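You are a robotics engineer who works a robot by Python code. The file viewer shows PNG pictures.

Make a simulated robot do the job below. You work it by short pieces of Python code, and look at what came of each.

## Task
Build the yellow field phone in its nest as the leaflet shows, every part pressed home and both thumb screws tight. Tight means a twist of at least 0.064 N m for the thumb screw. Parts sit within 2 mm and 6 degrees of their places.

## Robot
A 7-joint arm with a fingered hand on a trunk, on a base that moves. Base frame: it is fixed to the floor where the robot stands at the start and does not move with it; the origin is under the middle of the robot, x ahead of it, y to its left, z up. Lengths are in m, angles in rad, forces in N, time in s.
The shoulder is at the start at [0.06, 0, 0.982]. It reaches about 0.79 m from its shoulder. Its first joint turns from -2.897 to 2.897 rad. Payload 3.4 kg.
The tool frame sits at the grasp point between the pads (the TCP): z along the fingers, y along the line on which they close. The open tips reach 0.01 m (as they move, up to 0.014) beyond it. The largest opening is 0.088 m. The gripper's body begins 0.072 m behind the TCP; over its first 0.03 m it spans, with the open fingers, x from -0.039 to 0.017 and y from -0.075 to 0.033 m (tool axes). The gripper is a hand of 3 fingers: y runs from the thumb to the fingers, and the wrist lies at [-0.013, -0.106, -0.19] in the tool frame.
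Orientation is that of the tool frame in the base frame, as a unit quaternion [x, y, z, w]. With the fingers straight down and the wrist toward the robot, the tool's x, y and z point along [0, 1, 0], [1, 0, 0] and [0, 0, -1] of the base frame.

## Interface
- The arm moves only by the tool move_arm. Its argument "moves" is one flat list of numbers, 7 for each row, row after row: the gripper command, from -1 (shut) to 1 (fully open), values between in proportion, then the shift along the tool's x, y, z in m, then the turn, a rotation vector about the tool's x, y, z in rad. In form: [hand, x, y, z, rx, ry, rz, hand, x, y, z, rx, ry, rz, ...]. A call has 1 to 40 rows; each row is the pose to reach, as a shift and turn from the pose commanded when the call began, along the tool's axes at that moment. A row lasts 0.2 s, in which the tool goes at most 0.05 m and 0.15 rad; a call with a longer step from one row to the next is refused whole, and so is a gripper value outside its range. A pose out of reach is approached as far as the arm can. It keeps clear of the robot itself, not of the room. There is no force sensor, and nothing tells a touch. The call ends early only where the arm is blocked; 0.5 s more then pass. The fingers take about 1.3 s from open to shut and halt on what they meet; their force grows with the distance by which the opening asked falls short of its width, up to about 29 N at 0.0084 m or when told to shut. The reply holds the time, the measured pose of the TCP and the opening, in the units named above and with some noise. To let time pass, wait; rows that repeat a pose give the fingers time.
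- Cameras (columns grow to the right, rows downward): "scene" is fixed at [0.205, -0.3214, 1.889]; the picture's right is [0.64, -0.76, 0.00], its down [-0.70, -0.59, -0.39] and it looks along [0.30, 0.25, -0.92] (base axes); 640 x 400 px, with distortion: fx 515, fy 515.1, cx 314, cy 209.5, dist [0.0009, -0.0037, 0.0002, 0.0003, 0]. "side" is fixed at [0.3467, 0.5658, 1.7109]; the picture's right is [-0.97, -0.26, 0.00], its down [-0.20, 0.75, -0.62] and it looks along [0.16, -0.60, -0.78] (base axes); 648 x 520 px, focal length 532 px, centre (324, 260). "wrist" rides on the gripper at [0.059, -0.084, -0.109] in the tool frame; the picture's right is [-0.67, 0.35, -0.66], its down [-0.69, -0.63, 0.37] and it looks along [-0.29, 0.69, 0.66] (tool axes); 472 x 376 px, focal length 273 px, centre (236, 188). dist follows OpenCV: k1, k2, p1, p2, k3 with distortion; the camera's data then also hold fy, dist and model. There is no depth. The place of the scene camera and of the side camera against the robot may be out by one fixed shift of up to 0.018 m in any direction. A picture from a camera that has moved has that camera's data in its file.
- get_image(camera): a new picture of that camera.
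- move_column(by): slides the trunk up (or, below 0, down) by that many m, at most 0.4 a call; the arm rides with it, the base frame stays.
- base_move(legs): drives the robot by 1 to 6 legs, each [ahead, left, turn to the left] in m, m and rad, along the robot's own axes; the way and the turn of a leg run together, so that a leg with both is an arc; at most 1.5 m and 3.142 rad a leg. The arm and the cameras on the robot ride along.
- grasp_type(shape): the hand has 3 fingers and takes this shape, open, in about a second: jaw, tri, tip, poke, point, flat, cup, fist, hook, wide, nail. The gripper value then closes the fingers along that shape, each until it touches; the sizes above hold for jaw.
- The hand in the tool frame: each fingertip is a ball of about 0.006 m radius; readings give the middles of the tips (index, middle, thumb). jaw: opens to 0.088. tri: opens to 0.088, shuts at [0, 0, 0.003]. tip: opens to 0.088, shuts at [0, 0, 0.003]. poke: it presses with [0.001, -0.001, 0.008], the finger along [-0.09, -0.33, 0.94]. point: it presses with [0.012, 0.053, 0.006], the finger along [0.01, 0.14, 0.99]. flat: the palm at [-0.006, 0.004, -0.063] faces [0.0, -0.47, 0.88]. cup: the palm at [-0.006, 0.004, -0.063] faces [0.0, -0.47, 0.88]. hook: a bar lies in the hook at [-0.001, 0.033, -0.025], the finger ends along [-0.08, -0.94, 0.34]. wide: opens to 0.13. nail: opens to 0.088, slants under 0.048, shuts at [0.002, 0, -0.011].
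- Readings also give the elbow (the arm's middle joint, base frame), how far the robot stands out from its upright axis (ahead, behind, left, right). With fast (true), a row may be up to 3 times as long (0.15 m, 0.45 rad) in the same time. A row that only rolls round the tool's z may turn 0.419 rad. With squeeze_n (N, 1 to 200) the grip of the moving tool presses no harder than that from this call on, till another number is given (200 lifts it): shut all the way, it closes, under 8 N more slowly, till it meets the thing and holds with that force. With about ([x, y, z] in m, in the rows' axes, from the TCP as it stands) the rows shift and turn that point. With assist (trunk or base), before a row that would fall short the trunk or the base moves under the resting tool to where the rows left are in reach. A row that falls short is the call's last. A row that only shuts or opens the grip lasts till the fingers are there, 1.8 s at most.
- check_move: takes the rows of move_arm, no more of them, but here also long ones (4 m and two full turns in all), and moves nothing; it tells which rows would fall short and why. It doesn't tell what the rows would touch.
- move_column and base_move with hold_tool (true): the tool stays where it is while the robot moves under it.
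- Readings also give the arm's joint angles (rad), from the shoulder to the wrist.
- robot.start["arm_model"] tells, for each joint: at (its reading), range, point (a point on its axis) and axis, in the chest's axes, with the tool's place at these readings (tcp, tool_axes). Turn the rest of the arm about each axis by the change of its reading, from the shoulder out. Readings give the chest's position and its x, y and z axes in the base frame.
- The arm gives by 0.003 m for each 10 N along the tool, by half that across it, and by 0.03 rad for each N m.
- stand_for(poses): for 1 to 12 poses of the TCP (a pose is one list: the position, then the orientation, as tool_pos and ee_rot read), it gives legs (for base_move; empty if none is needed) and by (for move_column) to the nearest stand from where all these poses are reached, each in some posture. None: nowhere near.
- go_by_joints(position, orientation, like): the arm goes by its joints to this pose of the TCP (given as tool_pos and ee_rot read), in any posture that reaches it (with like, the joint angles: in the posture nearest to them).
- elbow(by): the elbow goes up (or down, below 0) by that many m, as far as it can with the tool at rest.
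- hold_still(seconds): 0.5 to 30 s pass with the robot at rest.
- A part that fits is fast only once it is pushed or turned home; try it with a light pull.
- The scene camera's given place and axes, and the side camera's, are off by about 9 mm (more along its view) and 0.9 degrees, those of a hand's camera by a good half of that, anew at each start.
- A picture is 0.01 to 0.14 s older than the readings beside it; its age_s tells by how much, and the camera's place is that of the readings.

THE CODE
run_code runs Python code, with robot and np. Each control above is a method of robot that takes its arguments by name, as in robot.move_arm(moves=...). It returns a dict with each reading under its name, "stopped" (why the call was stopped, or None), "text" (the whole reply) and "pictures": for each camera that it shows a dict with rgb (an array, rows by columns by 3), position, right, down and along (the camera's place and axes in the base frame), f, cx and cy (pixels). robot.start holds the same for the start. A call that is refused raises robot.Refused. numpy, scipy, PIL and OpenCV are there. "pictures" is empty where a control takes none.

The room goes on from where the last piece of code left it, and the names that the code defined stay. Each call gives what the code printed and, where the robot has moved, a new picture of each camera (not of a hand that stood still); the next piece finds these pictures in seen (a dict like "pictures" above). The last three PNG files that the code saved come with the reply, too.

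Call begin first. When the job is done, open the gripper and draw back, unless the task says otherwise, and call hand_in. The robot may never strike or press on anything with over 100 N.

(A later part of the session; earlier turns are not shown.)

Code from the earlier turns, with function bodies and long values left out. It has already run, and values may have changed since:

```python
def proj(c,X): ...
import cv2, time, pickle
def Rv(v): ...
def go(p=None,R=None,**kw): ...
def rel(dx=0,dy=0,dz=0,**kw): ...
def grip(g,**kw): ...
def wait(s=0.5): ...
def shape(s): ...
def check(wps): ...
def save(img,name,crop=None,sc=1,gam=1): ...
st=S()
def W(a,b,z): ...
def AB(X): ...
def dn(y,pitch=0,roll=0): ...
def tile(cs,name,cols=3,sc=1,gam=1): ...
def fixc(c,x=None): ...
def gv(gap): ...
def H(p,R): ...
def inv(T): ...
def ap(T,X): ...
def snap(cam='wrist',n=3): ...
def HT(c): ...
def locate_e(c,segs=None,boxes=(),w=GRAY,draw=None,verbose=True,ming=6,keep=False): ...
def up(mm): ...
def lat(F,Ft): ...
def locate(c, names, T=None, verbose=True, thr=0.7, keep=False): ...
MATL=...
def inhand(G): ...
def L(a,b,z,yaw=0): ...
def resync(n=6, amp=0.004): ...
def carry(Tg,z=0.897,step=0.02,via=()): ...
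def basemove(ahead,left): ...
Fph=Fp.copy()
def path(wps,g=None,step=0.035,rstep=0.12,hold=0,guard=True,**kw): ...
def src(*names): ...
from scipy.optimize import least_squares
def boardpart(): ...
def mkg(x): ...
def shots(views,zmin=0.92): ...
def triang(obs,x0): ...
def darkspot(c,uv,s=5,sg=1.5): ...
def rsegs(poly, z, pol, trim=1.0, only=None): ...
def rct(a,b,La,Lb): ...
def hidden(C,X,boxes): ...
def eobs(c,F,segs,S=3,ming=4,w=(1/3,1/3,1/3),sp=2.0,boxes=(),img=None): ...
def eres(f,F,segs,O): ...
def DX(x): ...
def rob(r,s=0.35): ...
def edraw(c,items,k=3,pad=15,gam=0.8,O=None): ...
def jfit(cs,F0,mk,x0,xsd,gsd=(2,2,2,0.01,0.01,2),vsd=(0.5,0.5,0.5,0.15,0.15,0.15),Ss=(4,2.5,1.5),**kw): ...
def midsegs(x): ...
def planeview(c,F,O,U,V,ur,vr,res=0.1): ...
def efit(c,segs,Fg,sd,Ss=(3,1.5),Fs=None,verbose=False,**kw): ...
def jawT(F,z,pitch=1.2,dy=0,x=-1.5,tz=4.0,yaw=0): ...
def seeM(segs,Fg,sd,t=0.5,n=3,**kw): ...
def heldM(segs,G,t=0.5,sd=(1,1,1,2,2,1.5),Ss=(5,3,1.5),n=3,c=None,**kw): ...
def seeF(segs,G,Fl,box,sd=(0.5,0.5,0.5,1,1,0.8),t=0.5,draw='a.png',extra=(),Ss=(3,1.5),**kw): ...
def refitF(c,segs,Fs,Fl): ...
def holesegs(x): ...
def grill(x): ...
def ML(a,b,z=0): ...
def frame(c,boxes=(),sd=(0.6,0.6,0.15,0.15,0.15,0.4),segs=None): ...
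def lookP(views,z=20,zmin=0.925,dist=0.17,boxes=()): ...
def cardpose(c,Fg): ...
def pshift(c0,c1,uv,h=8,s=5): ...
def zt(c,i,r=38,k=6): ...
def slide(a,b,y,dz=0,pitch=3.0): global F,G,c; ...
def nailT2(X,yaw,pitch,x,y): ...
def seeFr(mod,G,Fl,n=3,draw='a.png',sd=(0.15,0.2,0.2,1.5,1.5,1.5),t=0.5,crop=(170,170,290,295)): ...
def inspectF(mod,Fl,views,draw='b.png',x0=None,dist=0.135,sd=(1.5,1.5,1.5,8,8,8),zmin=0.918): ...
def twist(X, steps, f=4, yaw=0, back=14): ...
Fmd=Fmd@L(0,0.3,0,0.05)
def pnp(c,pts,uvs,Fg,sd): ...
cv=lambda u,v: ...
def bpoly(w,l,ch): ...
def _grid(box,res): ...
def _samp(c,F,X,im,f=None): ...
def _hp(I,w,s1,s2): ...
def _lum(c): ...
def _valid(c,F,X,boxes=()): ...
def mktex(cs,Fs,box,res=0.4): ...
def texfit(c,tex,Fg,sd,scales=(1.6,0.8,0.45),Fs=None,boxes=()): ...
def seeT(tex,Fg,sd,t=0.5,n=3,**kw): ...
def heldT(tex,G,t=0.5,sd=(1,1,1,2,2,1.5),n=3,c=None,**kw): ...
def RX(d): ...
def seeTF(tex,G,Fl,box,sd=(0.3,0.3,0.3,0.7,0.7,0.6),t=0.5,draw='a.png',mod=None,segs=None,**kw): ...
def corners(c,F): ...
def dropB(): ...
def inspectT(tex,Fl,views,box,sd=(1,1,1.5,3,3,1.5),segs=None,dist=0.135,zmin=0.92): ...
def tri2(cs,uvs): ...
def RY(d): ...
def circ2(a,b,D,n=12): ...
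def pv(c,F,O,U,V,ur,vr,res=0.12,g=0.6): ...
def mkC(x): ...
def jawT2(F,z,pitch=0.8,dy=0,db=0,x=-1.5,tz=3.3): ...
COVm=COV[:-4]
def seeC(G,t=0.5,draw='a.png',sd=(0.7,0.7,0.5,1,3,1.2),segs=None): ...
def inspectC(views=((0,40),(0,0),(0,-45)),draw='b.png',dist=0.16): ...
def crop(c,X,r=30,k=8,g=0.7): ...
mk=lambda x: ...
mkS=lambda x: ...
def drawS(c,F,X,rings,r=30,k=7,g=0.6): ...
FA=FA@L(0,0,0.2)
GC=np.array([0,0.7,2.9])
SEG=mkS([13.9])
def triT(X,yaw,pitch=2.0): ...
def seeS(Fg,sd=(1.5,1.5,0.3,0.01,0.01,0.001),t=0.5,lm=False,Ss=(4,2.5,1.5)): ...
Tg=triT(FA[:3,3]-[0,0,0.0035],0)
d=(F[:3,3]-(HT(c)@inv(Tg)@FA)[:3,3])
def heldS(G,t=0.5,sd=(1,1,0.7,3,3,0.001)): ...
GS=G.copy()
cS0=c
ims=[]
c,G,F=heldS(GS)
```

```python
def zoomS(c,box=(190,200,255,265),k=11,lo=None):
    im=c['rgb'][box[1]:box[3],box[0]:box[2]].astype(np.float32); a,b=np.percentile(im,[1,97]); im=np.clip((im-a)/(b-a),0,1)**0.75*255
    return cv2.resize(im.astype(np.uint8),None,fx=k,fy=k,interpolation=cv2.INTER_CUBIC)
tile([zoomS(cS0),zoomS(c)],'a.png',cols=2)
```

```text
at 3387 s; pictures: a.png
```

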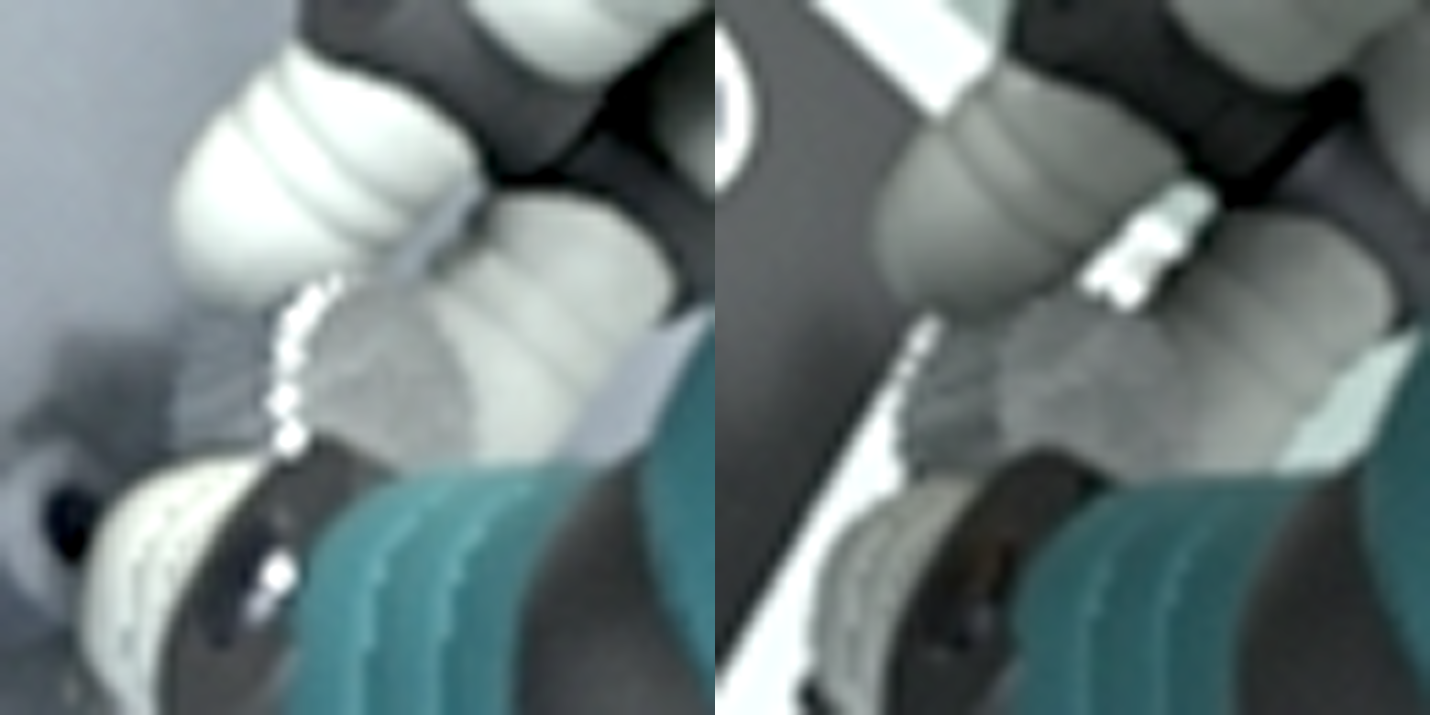

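```python
def arcs(a0,a1,D,z,pol,n):
    t=np.radians(np.linspace(a0,a1,n+1)); P=np.c_[D/2*np.cos(t),D/2*np.sin(t),np.full(n+1,z)]
    return [(P[i],P[i+1],pol,None) for i in range(n)]
# screw frame here: x = tool x, y = -tool y, z up
RS=np.diag([1.,-1,-1])
SIN=arcs(-20,40,13.9,-0.3,1,4)+arcs(-150,-70,13.7,0,0,5)+arcs(-15,35,13.9,-7.6,0,3)
def Gs(x,y,z,tx=2.0,ty=0): return H(np.array([x,y,z])/1e3,Rv(np.radians([tx,ty,0]))@RS)
def fitS(c,G,sd=(0.7,0.7,0.3,2,2,0.001),draw=True):
    c2=dict(c,mask=np.zeros_like(c['mask'])); F=efit(c2,SIN,HT(c)@G,sd,Ss=(1.5,1.2),ming=1.2,sp=0.8); G2=inv(HT(c))@F
    print('  t',st.last['time_s'],inhand(G2),'gap',st.last['finger_gap'],(c['tips']*1e3).round(1).tolist(),np.round(st.fq,2))
    im=zoomS(c,k=8); f=fixc(c)
    for z,col in ((-0.15,(255,0,255)),(-7.6,(0,255,255)),(-18,(255,255,0))):
        P=proj(f,ap(F,np.c_[circ2(0,0,13.9 if z>-10 else 3.5,30),np.full(30,z)]/1e3))[:,:2]; cv2.polylines(im,[(((P-[190,200]+0.5)*8-0.5)*16).astype(np.int32)],True,col,1,cv2.LINE_AA,4)
    for o in st.O: cv2.circle(im,tuple((((o[2:4]-[190,200]+0.5)*8-0.5)).astype(int).tolist()),2,(0,255,0),-1)
    ims.append(im); return G2,F
print(inhand(Gs(0,0,0)),inhand(GS))
ims=[]; G0,_=fitS(cS0,Gs(0.3,0.9,-0.75)); G,F=fitS(c,Gs(-0.5,0.7,-0.8)); tile(ims,'a.png',cols=2)
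Fcv=Fmd@L(-0.3,-0.35,1.7,0.05)
HOLE=[ap(Fcv,np.array([6,60,0])/1e3),ap(Fcv,np.array([-6,-59,0])/1e3)]
for X in HOLE:
    for ys in ([0,60,110],[0,60,130],[0,-60,-110],[0,-60,-130]):
        T=[triT(X+[0,0,0.007],y) for y in ys]; print(ys,check([(t[:3,3],t[:3,:3]) for t in T])[:150])
```

```text
in hand xyz [0. 0. 0.] tilt about y -0.0 about x 2.0 in hand xyz [ 0.34  0.92 -0.75] tilt about y 0.1 about x 2.0
  t 3386.8 in hand xyz [-0.15  0.24 -0.71] tilt about y 1.8 about x 2.8 gap 0.0058 [[6.5, 7.5, 2.6], [-7.0, 8.8, 4.1], [0.0, -12.1, 3.2]] [21.    0.09]
  t 3386.8 in hand xyz [-0.93  0.73 -0.87] tilt about y -0.4 about x 1.5 gap 0.0058 [[6.8, 6.8, 3.0], [-7.6, 7.2, 2.6], [-1.4, -12.2, 3.2]] [17.    0.14]
[0, 60, 110] every row is in reach
fingertips at the last pose, as now bent (base frame): [[0.516, 0.07, 0.901], [0.531, 0.073, 0.901], [0.525, 0.052, 0.901]]
[0, 60, 130] every row is in reach
fingertips at the last pose, as now bent (base frame): [[0.514, 0.068, 0.901], [0.527, 0.075, 0.901], [0.529, 0.054, 0.901]]
[0, -60, -110] every row is in reach
fingertips at the last pose, as now bent (base frame): [[0.525, 0.055, 0.901], [0.512, 0.063, 0.901], [0.53, 0.076, 0.901]]
[0, -60, -130] every row is in reach
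fingertips at the last pose, as now bent (base frame): [[0.522, 0.055, 0.901], [0.513, 0.067, 0.901], [0.533, 0.073, 0.901]]
[0, 60, 110] every row is in reach
fingertips at the last pose, as now bent (base frame): [[0.472, -0.041, 0.901], [0.487, -0.039, 0.901], [0.481, -0.059, 0.901]]
[0, 60, 130] every row is in reach
fingertips at the last pose, as now bent (base frame): [[0.47, -0.044, 0.901], [0.484, -0.037, 0.901], [0.486, -0.058, 0.901]]
[0, -60, -110] every row is in reach
fingertips at the last pose, as now bent (base frame): [[0.481, -0.056, 0.901], [0.469, -0.048, 0.901], [0.486, -0.036, 0.901]]
[0, -60, -130] every row is in reach
fingertips at the last pose, as now bent (base frame): [[0.478, -0.056, 0.901], [0.469, -0.044, 0.901], [0.489, -0.039, 0.901]]
at 3387 s; pictures: scene, wrist, side, a.png
```

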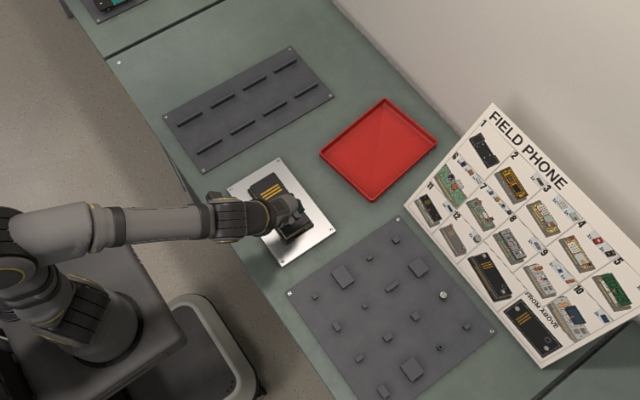

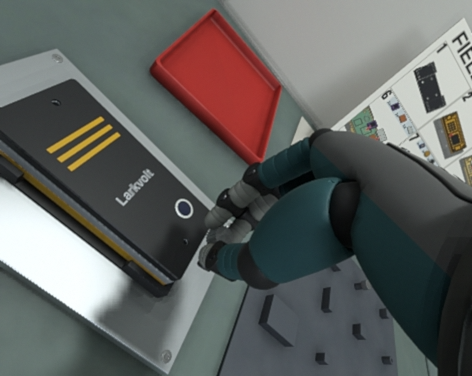

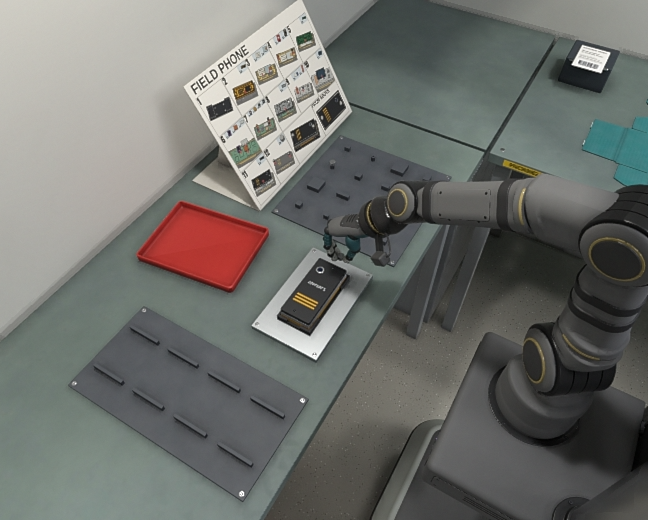

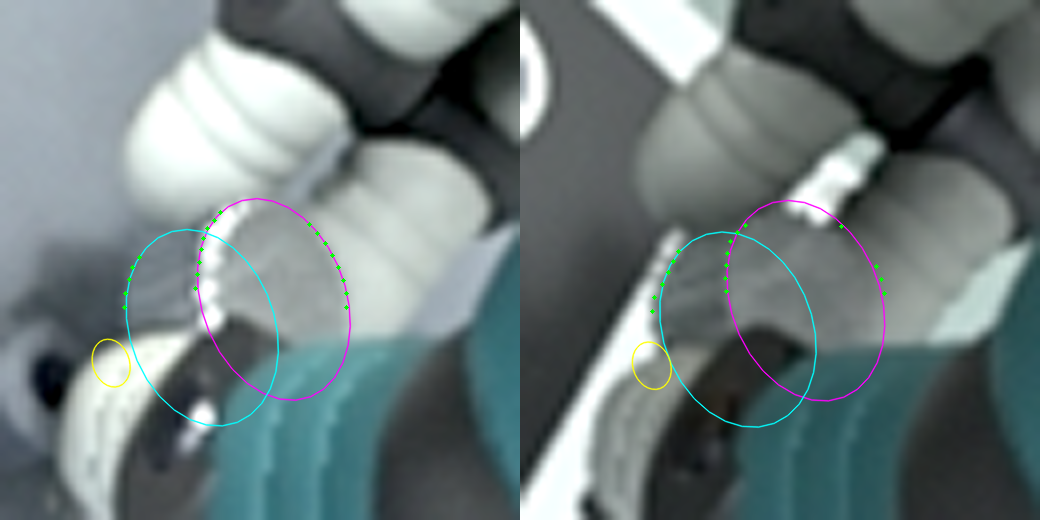

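```python
HL=[np.array([6,60,0]),np.array([-6,-59,0])]
def cover(c,sd=(0.6,0.6,0.15,0.1,0.1,0.3)):
    locate_e(c,boxes=[(Fph,62,140,0,st.ph_h)],verbose=False); c['Fcv']=efit(c,COVm,Fcv,sd,Ss=(3,1.5),ming=2.5); c['q']=st.fq; return c['Fcv']
def seeH(G,k,t=0.5,fit=True):
    wait(t); c=snap(n=3); Fc_=cover(c)
    if fit: G2,F=fitS(c,G,sd=(0.4,0.4,0.3,1,1,0.001))
    else: G2=G
    M=inv(Fc_)@HT(c)@G2; top=M[:3,3]*1e3-HL[k]; tip=ap(M,np.array([0,0,-0.018]))*1e3-HL[k]
    print('     head',top.round(2),'tip',tip.round(2),'h-cmd',(AB(c['P']-c['cp'])*1000).round(1),'cover',lat(Fc_,Fcv)[[0,1,2,5]].round(2),np.round(c['q'],2)); return c,G2,top,tip
G=Gs(-0.9,0.4,-0.8); k=1
R=dn(0,2.0); p=HOLE[k]+[0,0,0.024]-R@G[:3,3]
go(np.r_[p[:2],0.935],R,step=0.02); go(p,step=0.006); ims=[]; c,G2,top,tip=seeH(G,k)
ims.append(edraw(c,[(c['Fcv'],COVm,(255,0,255))],k=2.5,pad=40)); tile(ims,'a.png',cols=2)
```

```text
t 3389.1 in hand xyz [-0.9   0.4  -0.82] tilt about y 0.8 about x 2.3 gap 0.0076 [[7.2, 8.1, 3.3], [-7.6, 7.2, 2.6], [-0.4, -12.0, 2.0]] [19.    0.43]
     head [-0.91  0.08 23.96] tip [-0.98  0.29  5.96] h-cmd [-0.8  0.1 -0.1] cover [ 0.06  0.02 -0.02  0.03] [151.     0.21]
at 3389 s; pictures: scene, wrist, side, a.png
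```

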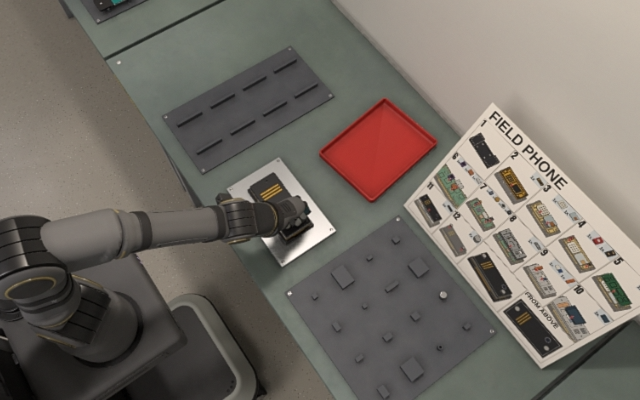

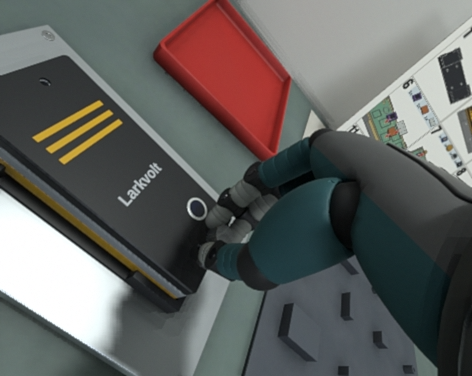

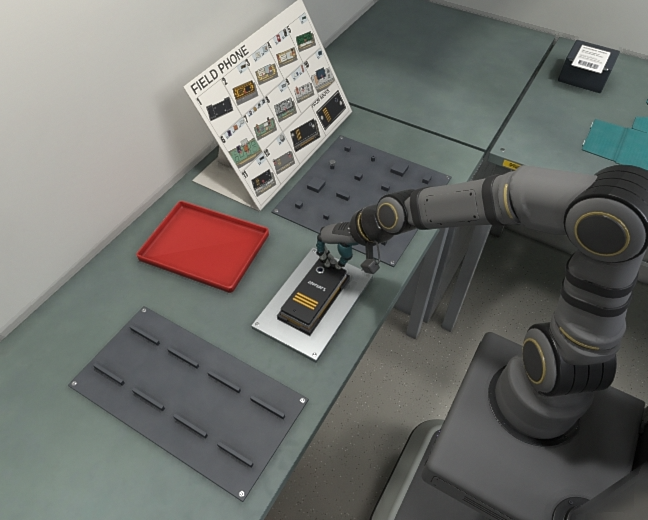

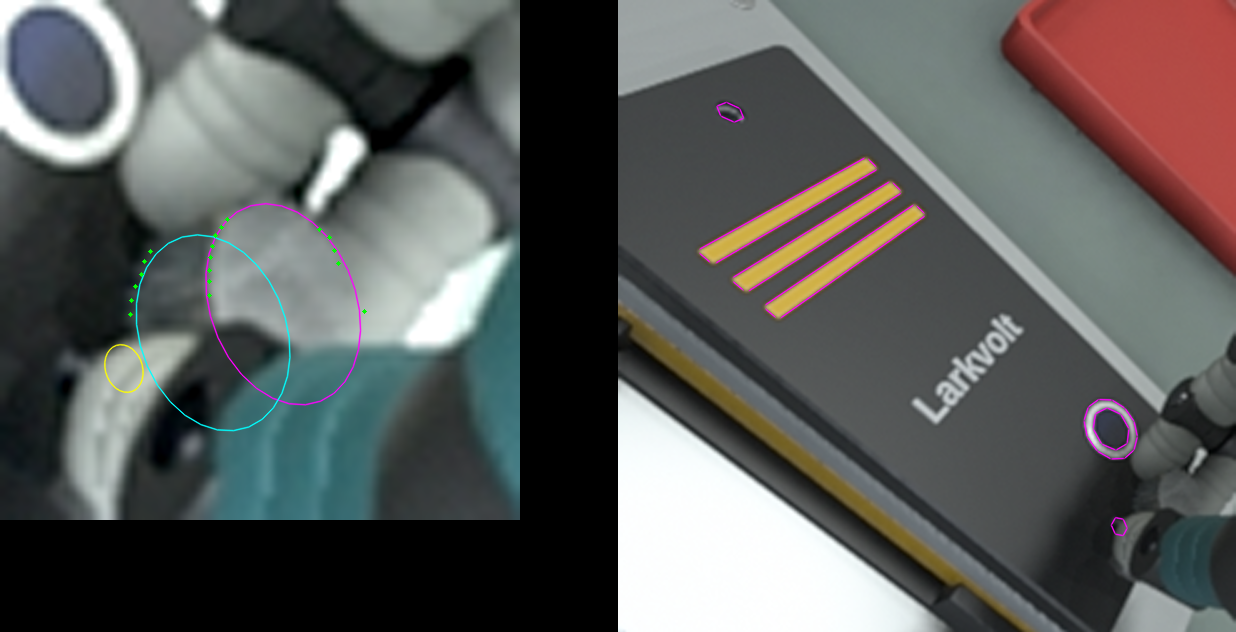

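```python
ims=[]
def stepH(c,top,tip,h,gain=0.8,step=0.0012):
    e=0.5*(top+tip); go(c['cp']+W(-gain*e[0],-gain*e[1],0)/1e3+[0,0,(h-top[2])/1e3],step=step)
stepH(c,top,tip,21,step=0.002); c,G2,top,tip=seeH(G,k)
for h in (19,17,15,13):
    e=0.5*(top+tip); go(c['cp']+W(-0.6*e[0],-0.6*e[1],-2)/1e3,step=0.001); c,G2,top,tip=seeH(G,k)
    if (c['P']-c['cp'])[2]>0.0008: break
tile(ims,'a.png',cols=3)
```

```text
t 3390.4 in hand xyz [-0.7   0.37 -0.74] tilt about y 0.6 about x 2.2 gap 0.0072 [[7.2, 8.1, 3.3], [-7.9, 8.4, 4.0], [-1.8, -11.6, 2.6]] [19.    0.37]
     head [ 0.12  0.   20.59] tip [0.12 0.15 2.6 ] h-cmd [-0.5 -0.2 -0.4] cover [ 0.03 -0.12 -0.06  0.09] [149.     0.22]
  t 3391.7 in hand xyz [-0.98  0.61 -0.91] tilt about y 0.5 about x 2.2 gap 0.0087 [[7.2, 8.1, 3.3], [-7.8, 7.7, 3.2], [-0.8, -11.7, 2.0]] [19.    0.29]
     head [ 0.84 -0.47 19.67] tip [ 0.81 -0.36  1.67] h-cmd [ 0.  -0.3  0.5] cover [ 0.03 -0.06 -0.04  0.05] [149.     0.22]
  t 3393.3 in hand xyz [-0.92  0.57 -0.88] tilt about y 0.9 about x 2.2 gap 0.0087 [[7.2, 8.1, 3.3], [-7.8, 7.7, 3.2], [-0.8, -11.7, 2.0]] [21.    0.43]
     head [ 0.14 -0.48 16.4 ] tip [ 0.09 -0.22 -1.6 ] h-cmd [-0.1 -0.6 -0.8] cover [ 0.05 -0.04 -0.06  0.06] [148.     0.23]
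  t 3394.6 in hand xyz [-0.93  0.58 -0.89] tilt about y 0.8 about x 2.2 gap 0.0087 [[7.2, 8.1, 3.3], [-7.8, 7.7, 3.2], [-0.8, -11.7, 2.0]] [22.    0.39]
     head [-0.56  0.21 15.03] tip [-0.61  0.43 -2.97] h-cmd [-0.8 -0.  -0.2] cover [ 0.04 -0.02 -0.06  0.06] [147.     0.23]
  t 3395.8 in hand xyz [-0.91  0.61 -0.9 ] tilt about y 0.8 about x 2.2 gap 0.0087 [[7.2, 8.1, 3.3], [-7.8, 7.7, 3.2], [-0.8, -11.7, 2.0]] [22.    0.39]
     head [ 0.27 -0.13 13.49] tip [ 0.24  0.1  -4.51] h-cmd [-0.3 -0.3  0.3] cover [ 0.06 -0.09 -0.05  0.08] [147.     0.23]
at 3396 s; pictures: scene, wrist, side, a.png
```

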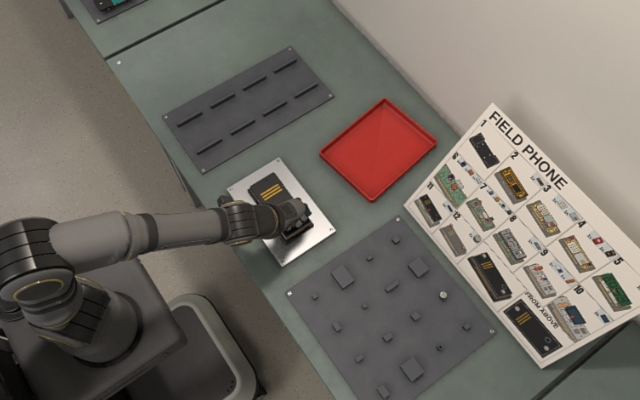

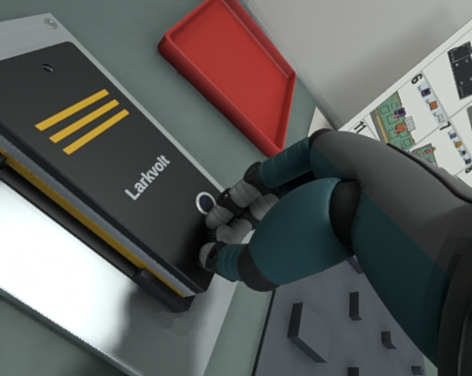

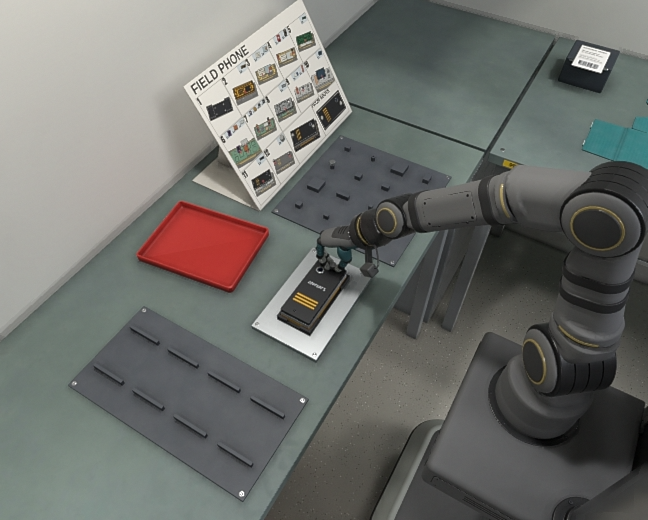

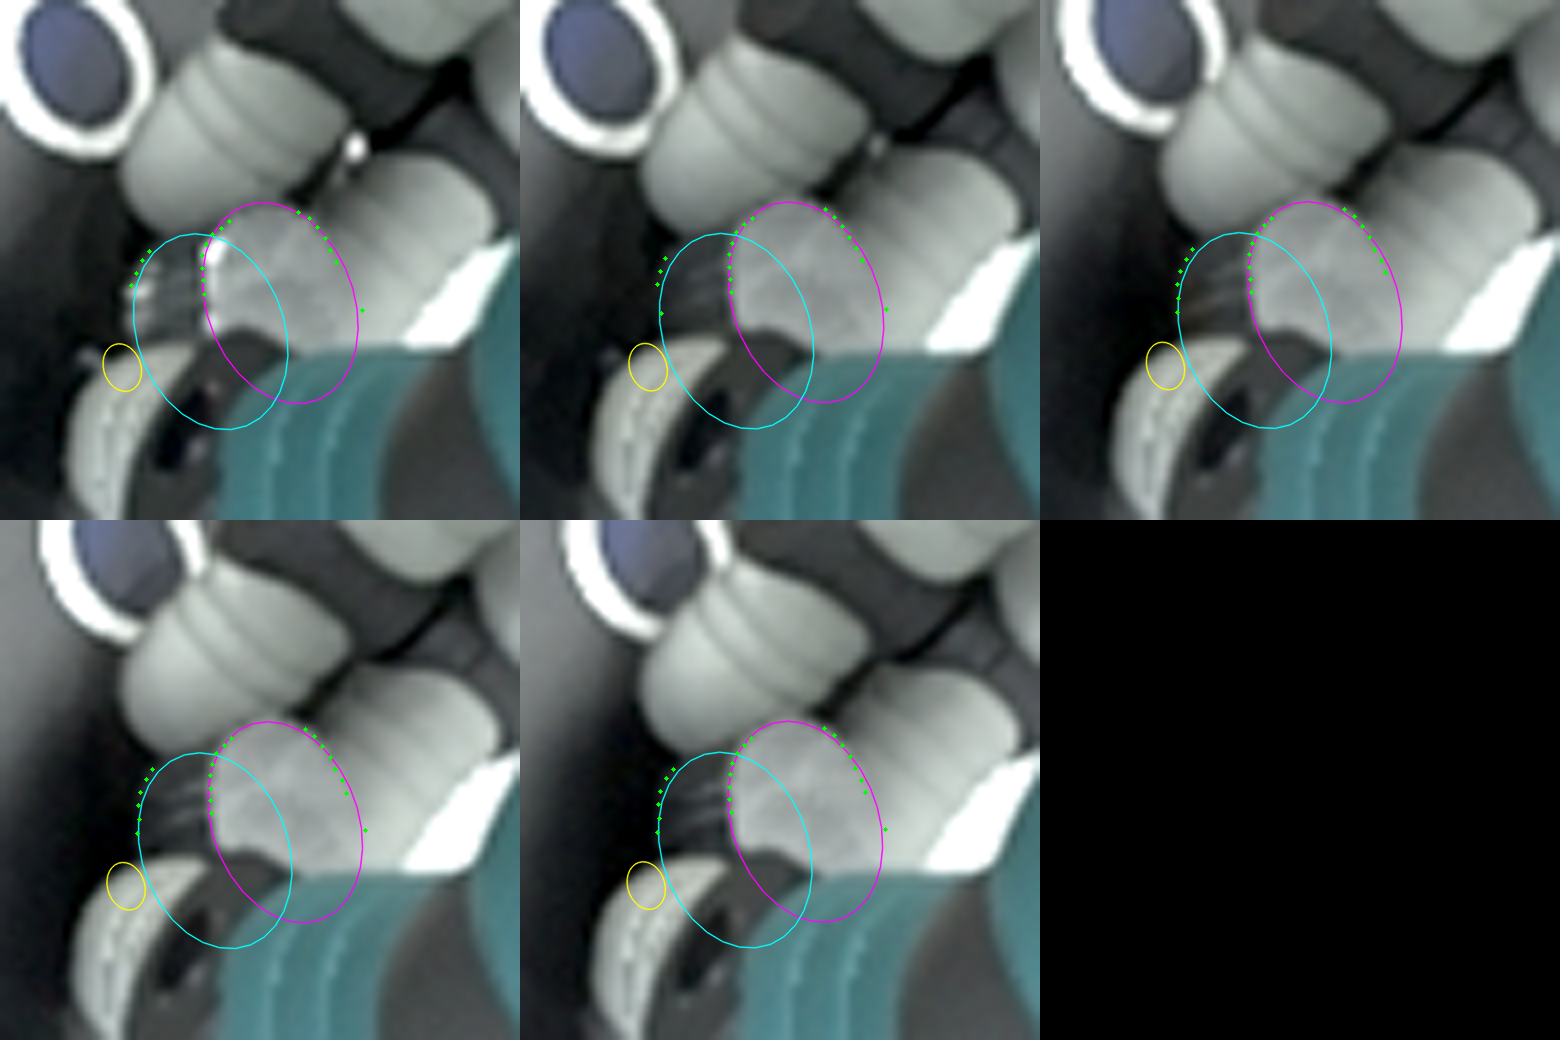

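```python
ims=[]; G=Gs(-0.9,0.6,-0.9,2.2,0)
for i in range(3):
    e=0.5*(top+tip); go(c['cp']+W(-0.4*e[0],-0.4*e[1],-1.1)/1e3,step=0.001); c,G2,top,tip=seeH(G,k)
    if (c['P']-c['cp'])[2]>0.0011: break
tile(ims,'a.png',cols=3)
```

```text
t 3397.0 in hand xyz [-1.    0.61 -0.93] tilt about y 0.3 about x 2.4 gap 0.0087 [[7.2, 8.1, 3.3], [-7.8, 7.7, 3.2], [-0.8, -11.7, 2.0]] [20.    0.25]
     head [ 0.03 -0.38 12.48] tip [-0.08 -0.31 -5.52] h-cmd [-0.1 -0.3  0.4] cover [ 0.21  0.04 -0.04  0.19] [146.     0.24]
  t 3398.0 in hand xyz [-0.92  0.56 -0.9 ] tilt about y 0.3 about x 2.3 gap 0.0065 [[7.2, 8.1, 3.3], [-7.7, 9.1, 3.9], [-0.8, -11.5, 2.6]] [17.    0.11]
     head [-0.47 -0.28 12.48] tip [-0.54 -0.22 -5.52] h-cmd [-0.6 -0.4  1.5] cover [ 0.21  0.04 -0.04  0.15] [146.     0.24]
at 3398 s; pictures: scene, wrist, side, a.png
```

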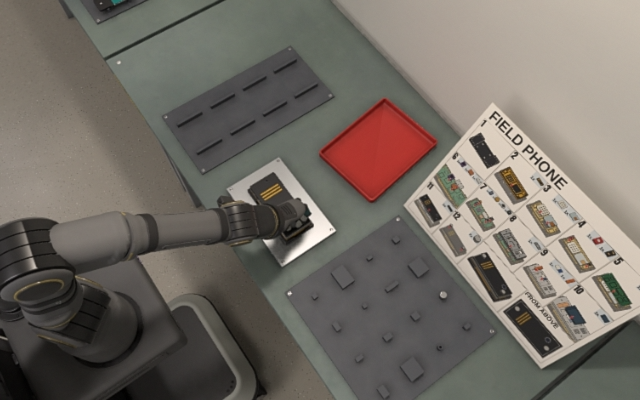

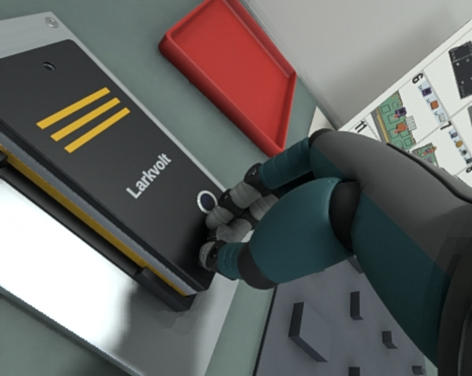

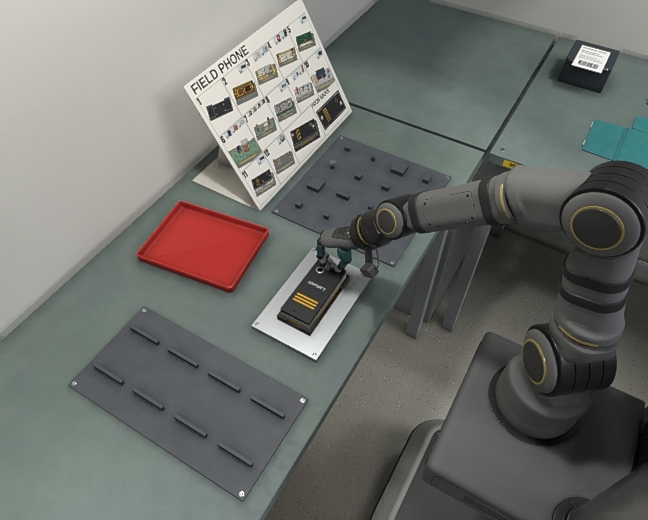

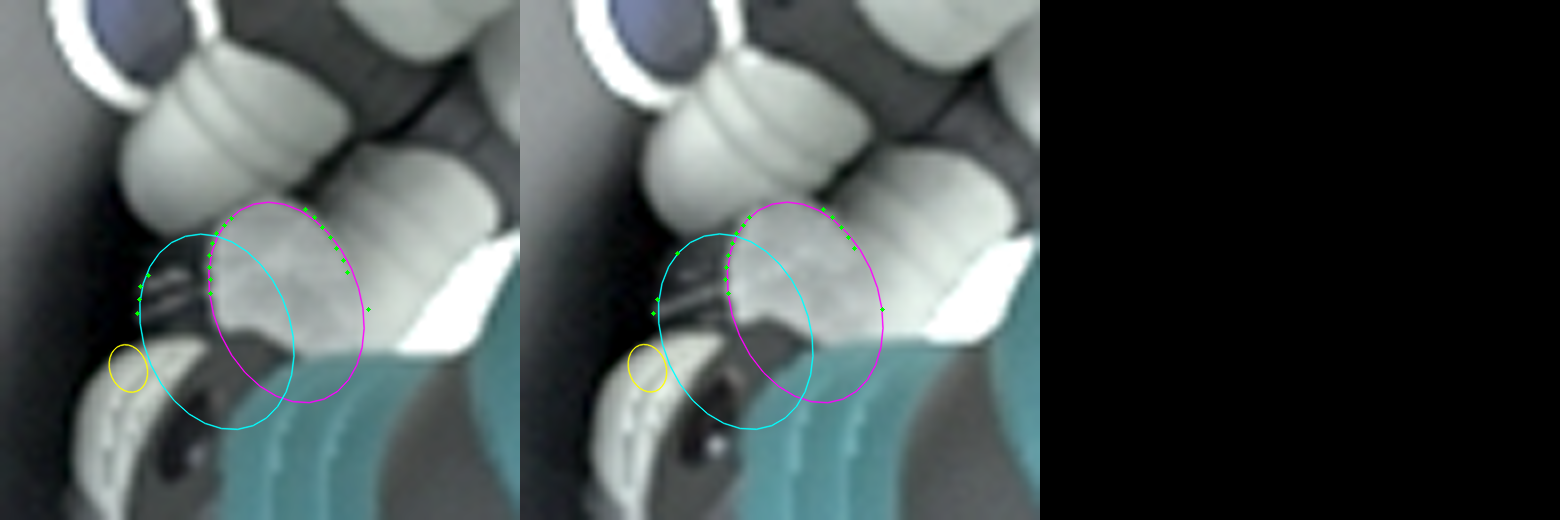

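```python
def turn(X,y0,y1,z0,z1,Gc,pitch=2.0,dy=7.5,**kw):
    n=int(np.ceil(abs(y1-y0)/dy)); wps=[]
    for i in range(1,n+1):
        R=dn(y0+(y1-y0)*i/n,pitch); wps.append((np.r_[X[:2],0]+[0,0,z0+(z1-z0)*i/n]-R@Gc,R))
    return path(wps,rstep=0.145,guard=False,**kw)
Gc=G[:3,3].copy(); Xax=c['cp']+c['cR']@Gc; print((AB(Xax)*1e3).round(2),(AB(HOLE[k])*1e3).round(2))
Xax=np.r_[HOLE[k][:2],Xax[2]]+W(0.4,0.2,0)/1e3; z0=Xax[2]+0.0003
ims=[]
turn(Xax,0,-60,z0,z0-0.0001,Gc); c,G2,top,tip=seeH(G,k)
turn(Xax,-60,-120,z0-0.0001,z0-0.0002,Gc); c,G2,top,tip=seeH(G,k)
tile(ims,'a.png',cols=3); print(st.last['joint angles'])
```

```text
[475.8   80.53 904.93] [475.23  80.31 893.99]
  t 3400.6 in hand xyz [-0.81  0.51 -0.81] tilt about y -0.3 about x 2.3 gap 0.0065 [[7.2, 8.1, 3.3], [-7.7, 9.1, 3.9], [-0.8, -11.5, 2.6]] [20.    0.29]
     head [-0.77  0.59 12.47] tip [-0.9   0.67 -5.53] h-cmd [-1.2  0.6  1.4] cover [ 0.04  0.34 -0.   -0.04] [58.   0.1]
  t 3403.2 in hand xyz [-0.48  0.56 -0.77] tilt about y -0.1 about x 2.1 gap 0.0061 [[7.2, 8.1, 3.3], [-7.3, 9.3, 2.8], [-1.7, -10.4, 3.1]] [21.    0.19]
     head [ 0.21  1.18 12.74] tip [ 0.29  1.29 -5.26] h-cmd [-0.   0.7  1.8] cover [ 0.43 -0.45 -0.01  0.09] [21.    0.68]
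[-0.075, 0.606, 0.058, 1.461, -0.555, 1.538, 2.375]
at 3403 s; pictures: scene, wrist, side, a.png
```

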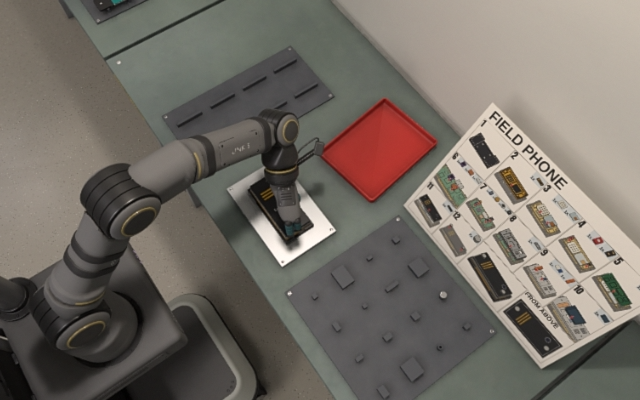

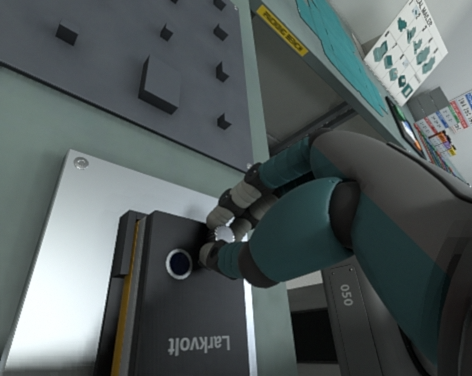

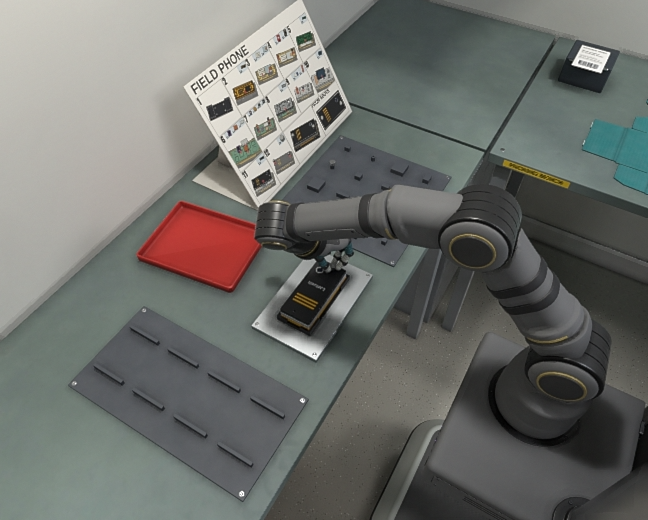

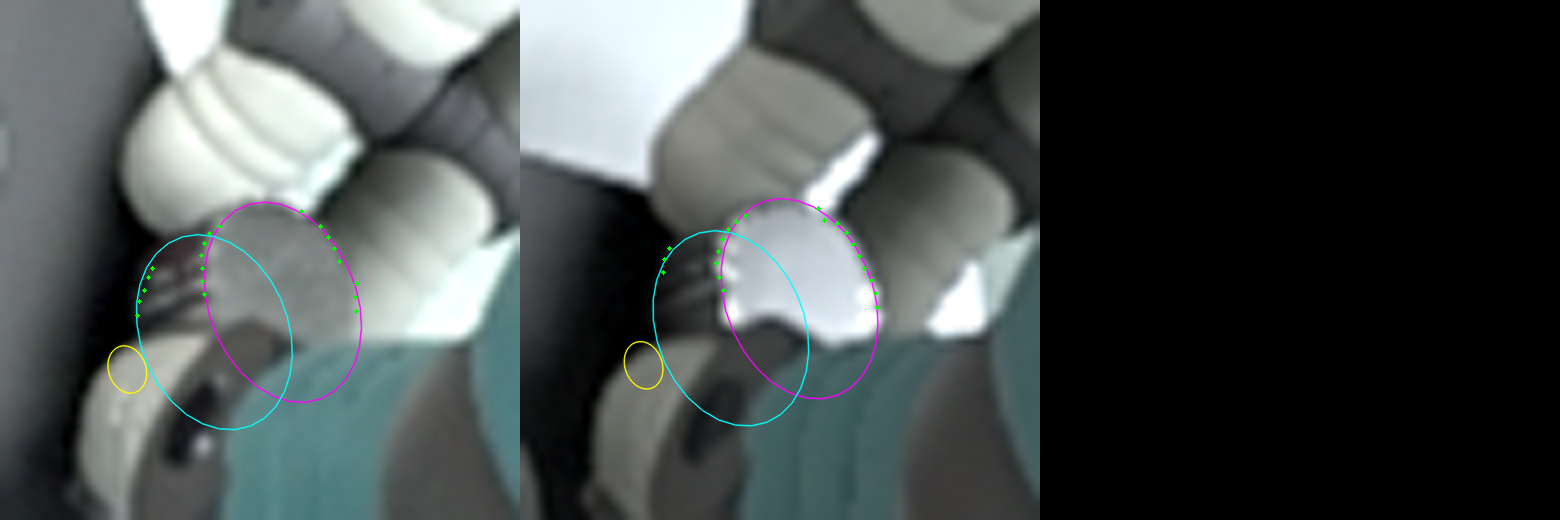

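```python
ims=[]; p0=st.p.copy()
def ringpos(c):
    F=efit(c,COVm[12:32],Fcv,(1,1,0.01,0.01,0.01,0.01),Ss=(3,1.5),ming=2.5); return lat(F,Fcv)[:2].round(2)
for d in ((0,-1.6),(0,-3.0),(0,1.0),(-2,-0.8),(2,-0.8),(0,-0.8)):
    go(p0+W(d[0],d[1],0.3)/1e3,step=0.001); c,G2,top,tip=seeH(G,k); print('     ',d,'hand',(AB(c['P']+c['Rt']@Gc-HOLE[k])*1e3).round(2),'ring',ringpos(c))
tile(ims,'a.png',cols=3)
```

```text
t 3404.3 in hand xyz [-0.5   0.35 -0.7 ] tilt about y 0.1 about x 2.3 gap 0.0061 [[7.2, 8.1, 3.3], [-6.1, 8.2, 2.6], [0.6, -11.0, 3.2]] [23.    0.18]
     head [ 0.58  0.08 12.45] tip [ 0.7   0.21 -5.55] h-cmd [0.2 1.5 1.3] cover [ 0.38  0.02 -0.02  0.07] [17.    0.52]
      (0, -1.6) hand [ 0.57  0.07 12.63] ring [0.51 0.01]
  t 3405.3 in hand xyz [-0.55  0.22 -0.62] tilt about y -0.6 about x 2.2 gap 0.0061 [[6.2, 7.2, 2.9], [-6.1, 8.2, 2.6], [-0.2, -13.2, 3.4]] [23.    0.26]
     head [ 0.38 -0.45 12.37] tip [ 0.29 -0.23 -5.63] h-cmd [0.1 2.  1.3] cover [ 0.5  -0.15 -0.02  0.09] [15.    0.41]
      (0, -3.0) hand [ 0.48 -0.77 12.62] ring [ 0.59 -0.13]
  t 3406.8 in hand xyz [-0.46  0.58 -0.77] tilt about y 0.1 about x 2.0 gap 0.0054 [[7.5, 7.8, 4.7], [-7.0, 8.7, 3.3], [0.7, -10.9, 3.4]] [12.    0.31]
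     head [ 0.43  1.22 12.63] tip [ 0.53  1.2  -5.37] h-cmd [0.1 0.3 1.4] cover [ 0.34  0.11 -0.02  0.07] [18.    0.57]
      (0, 1.0) hand [ 0.46  1.52 12.72] ring [0.49 0.17]
  t 3408.1 in hand xyz [-0.47  0.41 -0.69] tilt about y -0.2 about x 2.0 gap 0.0069 [[7.4, 8.7, 2.8], [-6.5, 8.8, 3.4], [0.1, -11.5, 3.2]] [20.    0.29]
     head [-0.16  0.61 12.47] tip [-0.1   0.67 -5.53] h-cmd [1.3 1.5 1.3] cover [ 0.23  0.2  -0.02  0.06] [20.    0.66]
      (-2, -0.8) hand [-0.33  0.86 12.65] ring [0.32 0.25]
  t 3409.9 in hand xyz [-1.07  0.78 -1.04] tilt about y -0.0 about x 2.1 gap 0.0069 [[6.3, 6.9, 3.3], [-7.2, 10.5, 4.2], [-1.5, -10.9, 2.2]] [22.    0.14]
     head [ 1.15  0.2  12.9 ] tip [ 1.21  0.21 -5.1 ] h-cmd [-0.5  1.1  1.4] cover [ 0.37  0.25 -0.03  0.09] [19.    0.57]
      (2, -0.8) hand [ 1.85  0.48 12.72] ring [0.52 0.32]
  t 3411.1 in hand xyz [-0.67  0.64 -0.83] tilt about y 0.4 about x 2.4 gap 0.0068 [[8.0, 8.0, 3.1], [-7.7, 8.8, 3.9], [-1.1, -11.3, 2.4]] [20.    0.21]
     head [ 0.49  0.63 12.47] tip [ 0.73  0.71 -5.53] h-cmd [0.3 1.4 1.2] cover [ 0.31  0.08 -0.02  0.09] [17.    0.45]
      (0, -0.8) hand [ 0.71  0.85 12.51] ring [0.53 0.2 ]
at 3411 s; pictures: scene, wrist, side, a.png
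```

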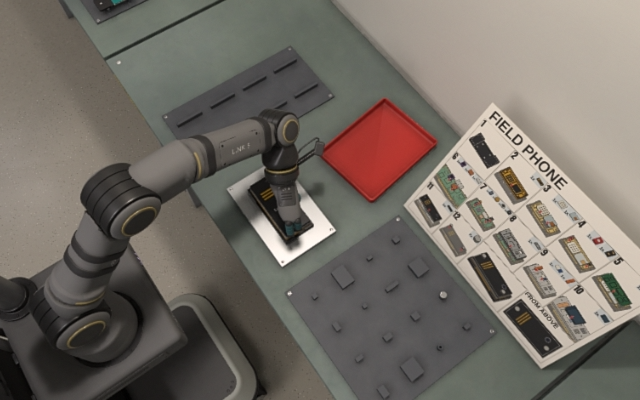

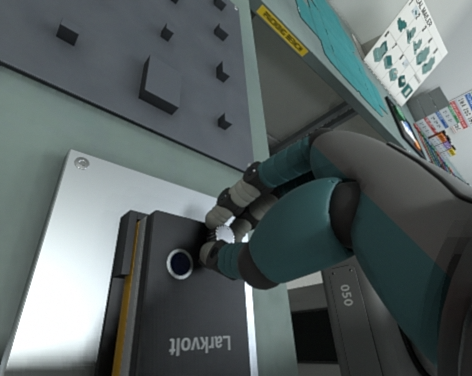

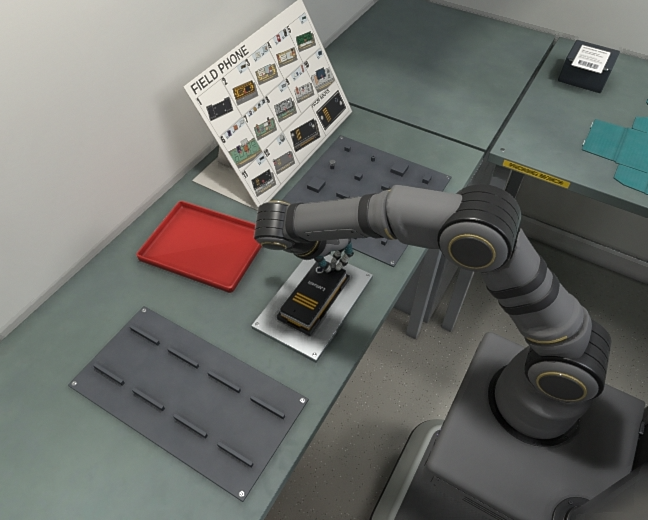

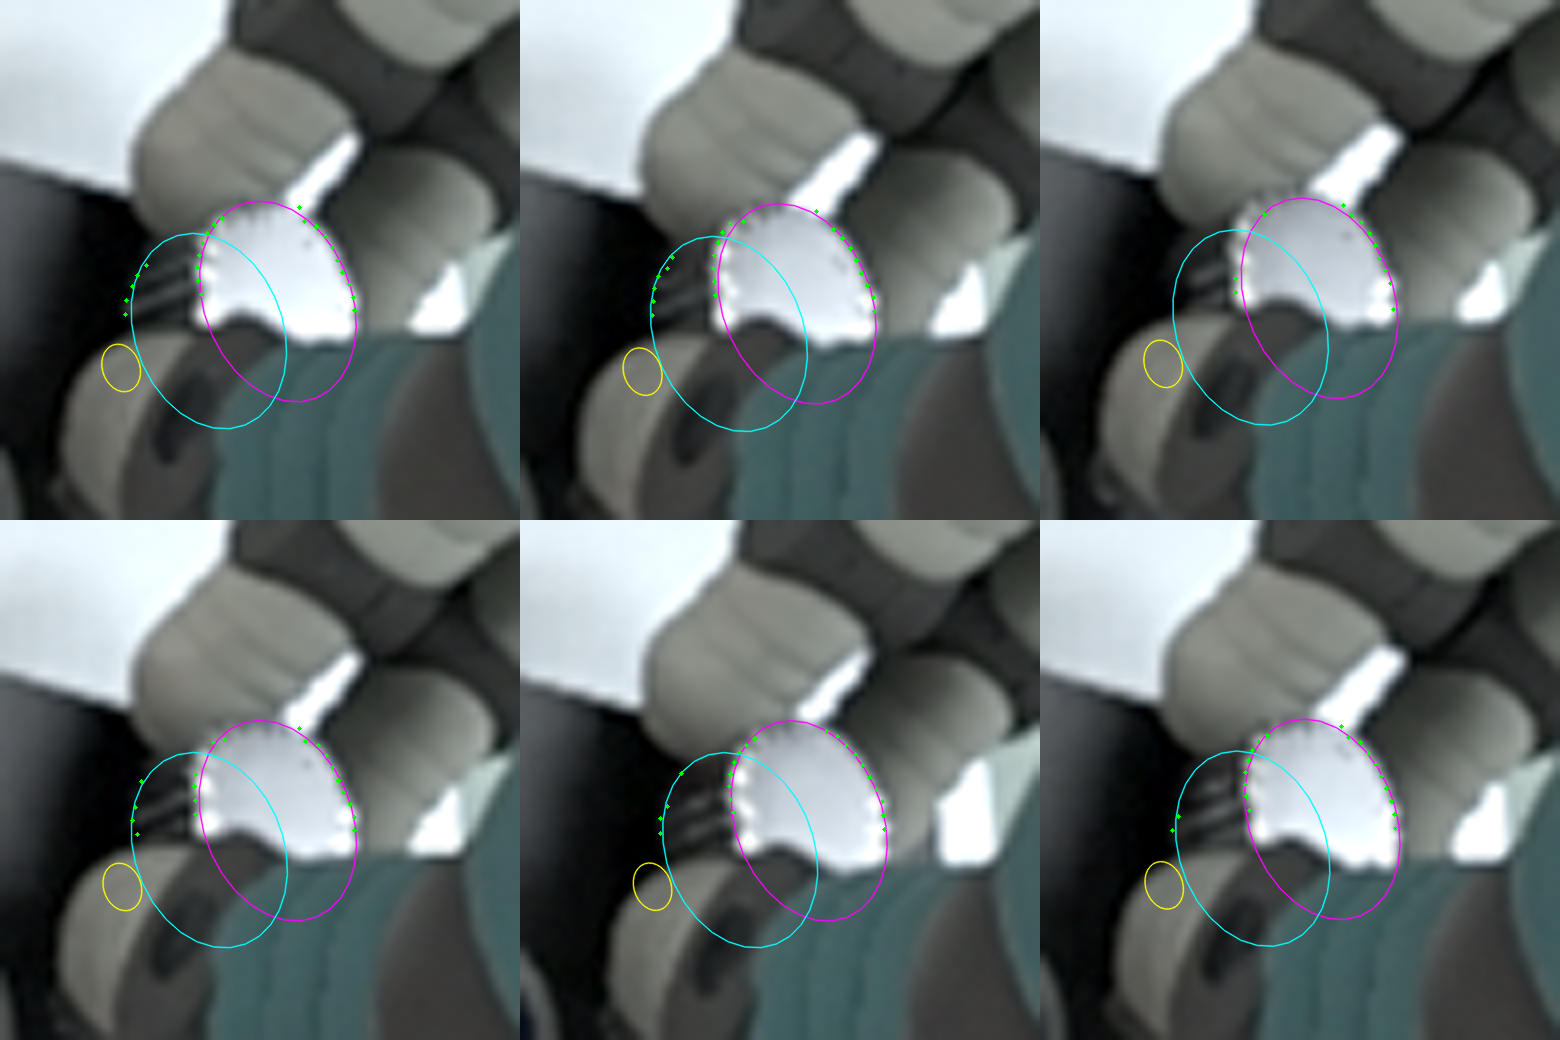

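```python
go(st.p+[0,0,0.0008],step=0.001); grip(gv(0.023),squeeze_n=200); rel(dz=0.006,step=0.003); rel(dz=0.018,step=0.008)
st.ph_top=0.909
def measS(k,h0,views=(-100,-40,20,80),draw='b.png',dist=0.125,zmin=0.925):
    X=HOLE[k]+[0,0,h0/1e3]; cs=shots([(X,y,(170,165),dist) for y in views],zmin); Fs=[]
    for c in cs: cover(c,sd=(0.5,0.5,0.1,0.05,0.05,0.2))
    Fl_=lambda x:L(HL[k][0]+x[0],HL[k][1]+x[1],h0+x[2])@DX([0,0,0,x[3],x[4],0]); x=np.zeros(5); fs=[fixc(c) for c in cs]
    for S in (4,2.5,1.5):
        Os=[eobs(c,c['Fcv']@Fl_(x),SEG,S,ming=3,sp=1.0) for c in cs]
        x=least_squares(lambda x:np.r_[np.concatenate([rob(eres(f,c['Fcv']@Fl_(x),SEG,O),0.35*max(1,S/1.5)) for f,c,O in zip(fs,cs,Os) if len(O)]),x/[2,2,3,4,4]],x).x
    print('  screw',k,'ab',x[:2].round(2),'height %.2f'%(h0+x[2]),'tilt',x[3:].round(1),'n',[len(O) for O in Os],'cover',np.mean([lat(c['Fcv'],Fcv)[[0,1,5]] for c in cs],0).round(2))
    if draw: tile([drawS(c,c['Fcv']@Fl_(x),X,[(0,13.9,(255,0,255)),(-7.8,14,(0,255,255))],r=26,k=7,g=0.55) for c in cs],draw,cols=4)
    return cs,x
cs,x=measS(1,12.4)
```

```text
screw 1 ab [0.33 0.09] height 10.44 tilt [ 1.9 -0.4] n [20, 23, 32, 32] cover [0.44 0.22 0.09]
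at 3426 s; pictures: scene, wrist, side, b.png
```

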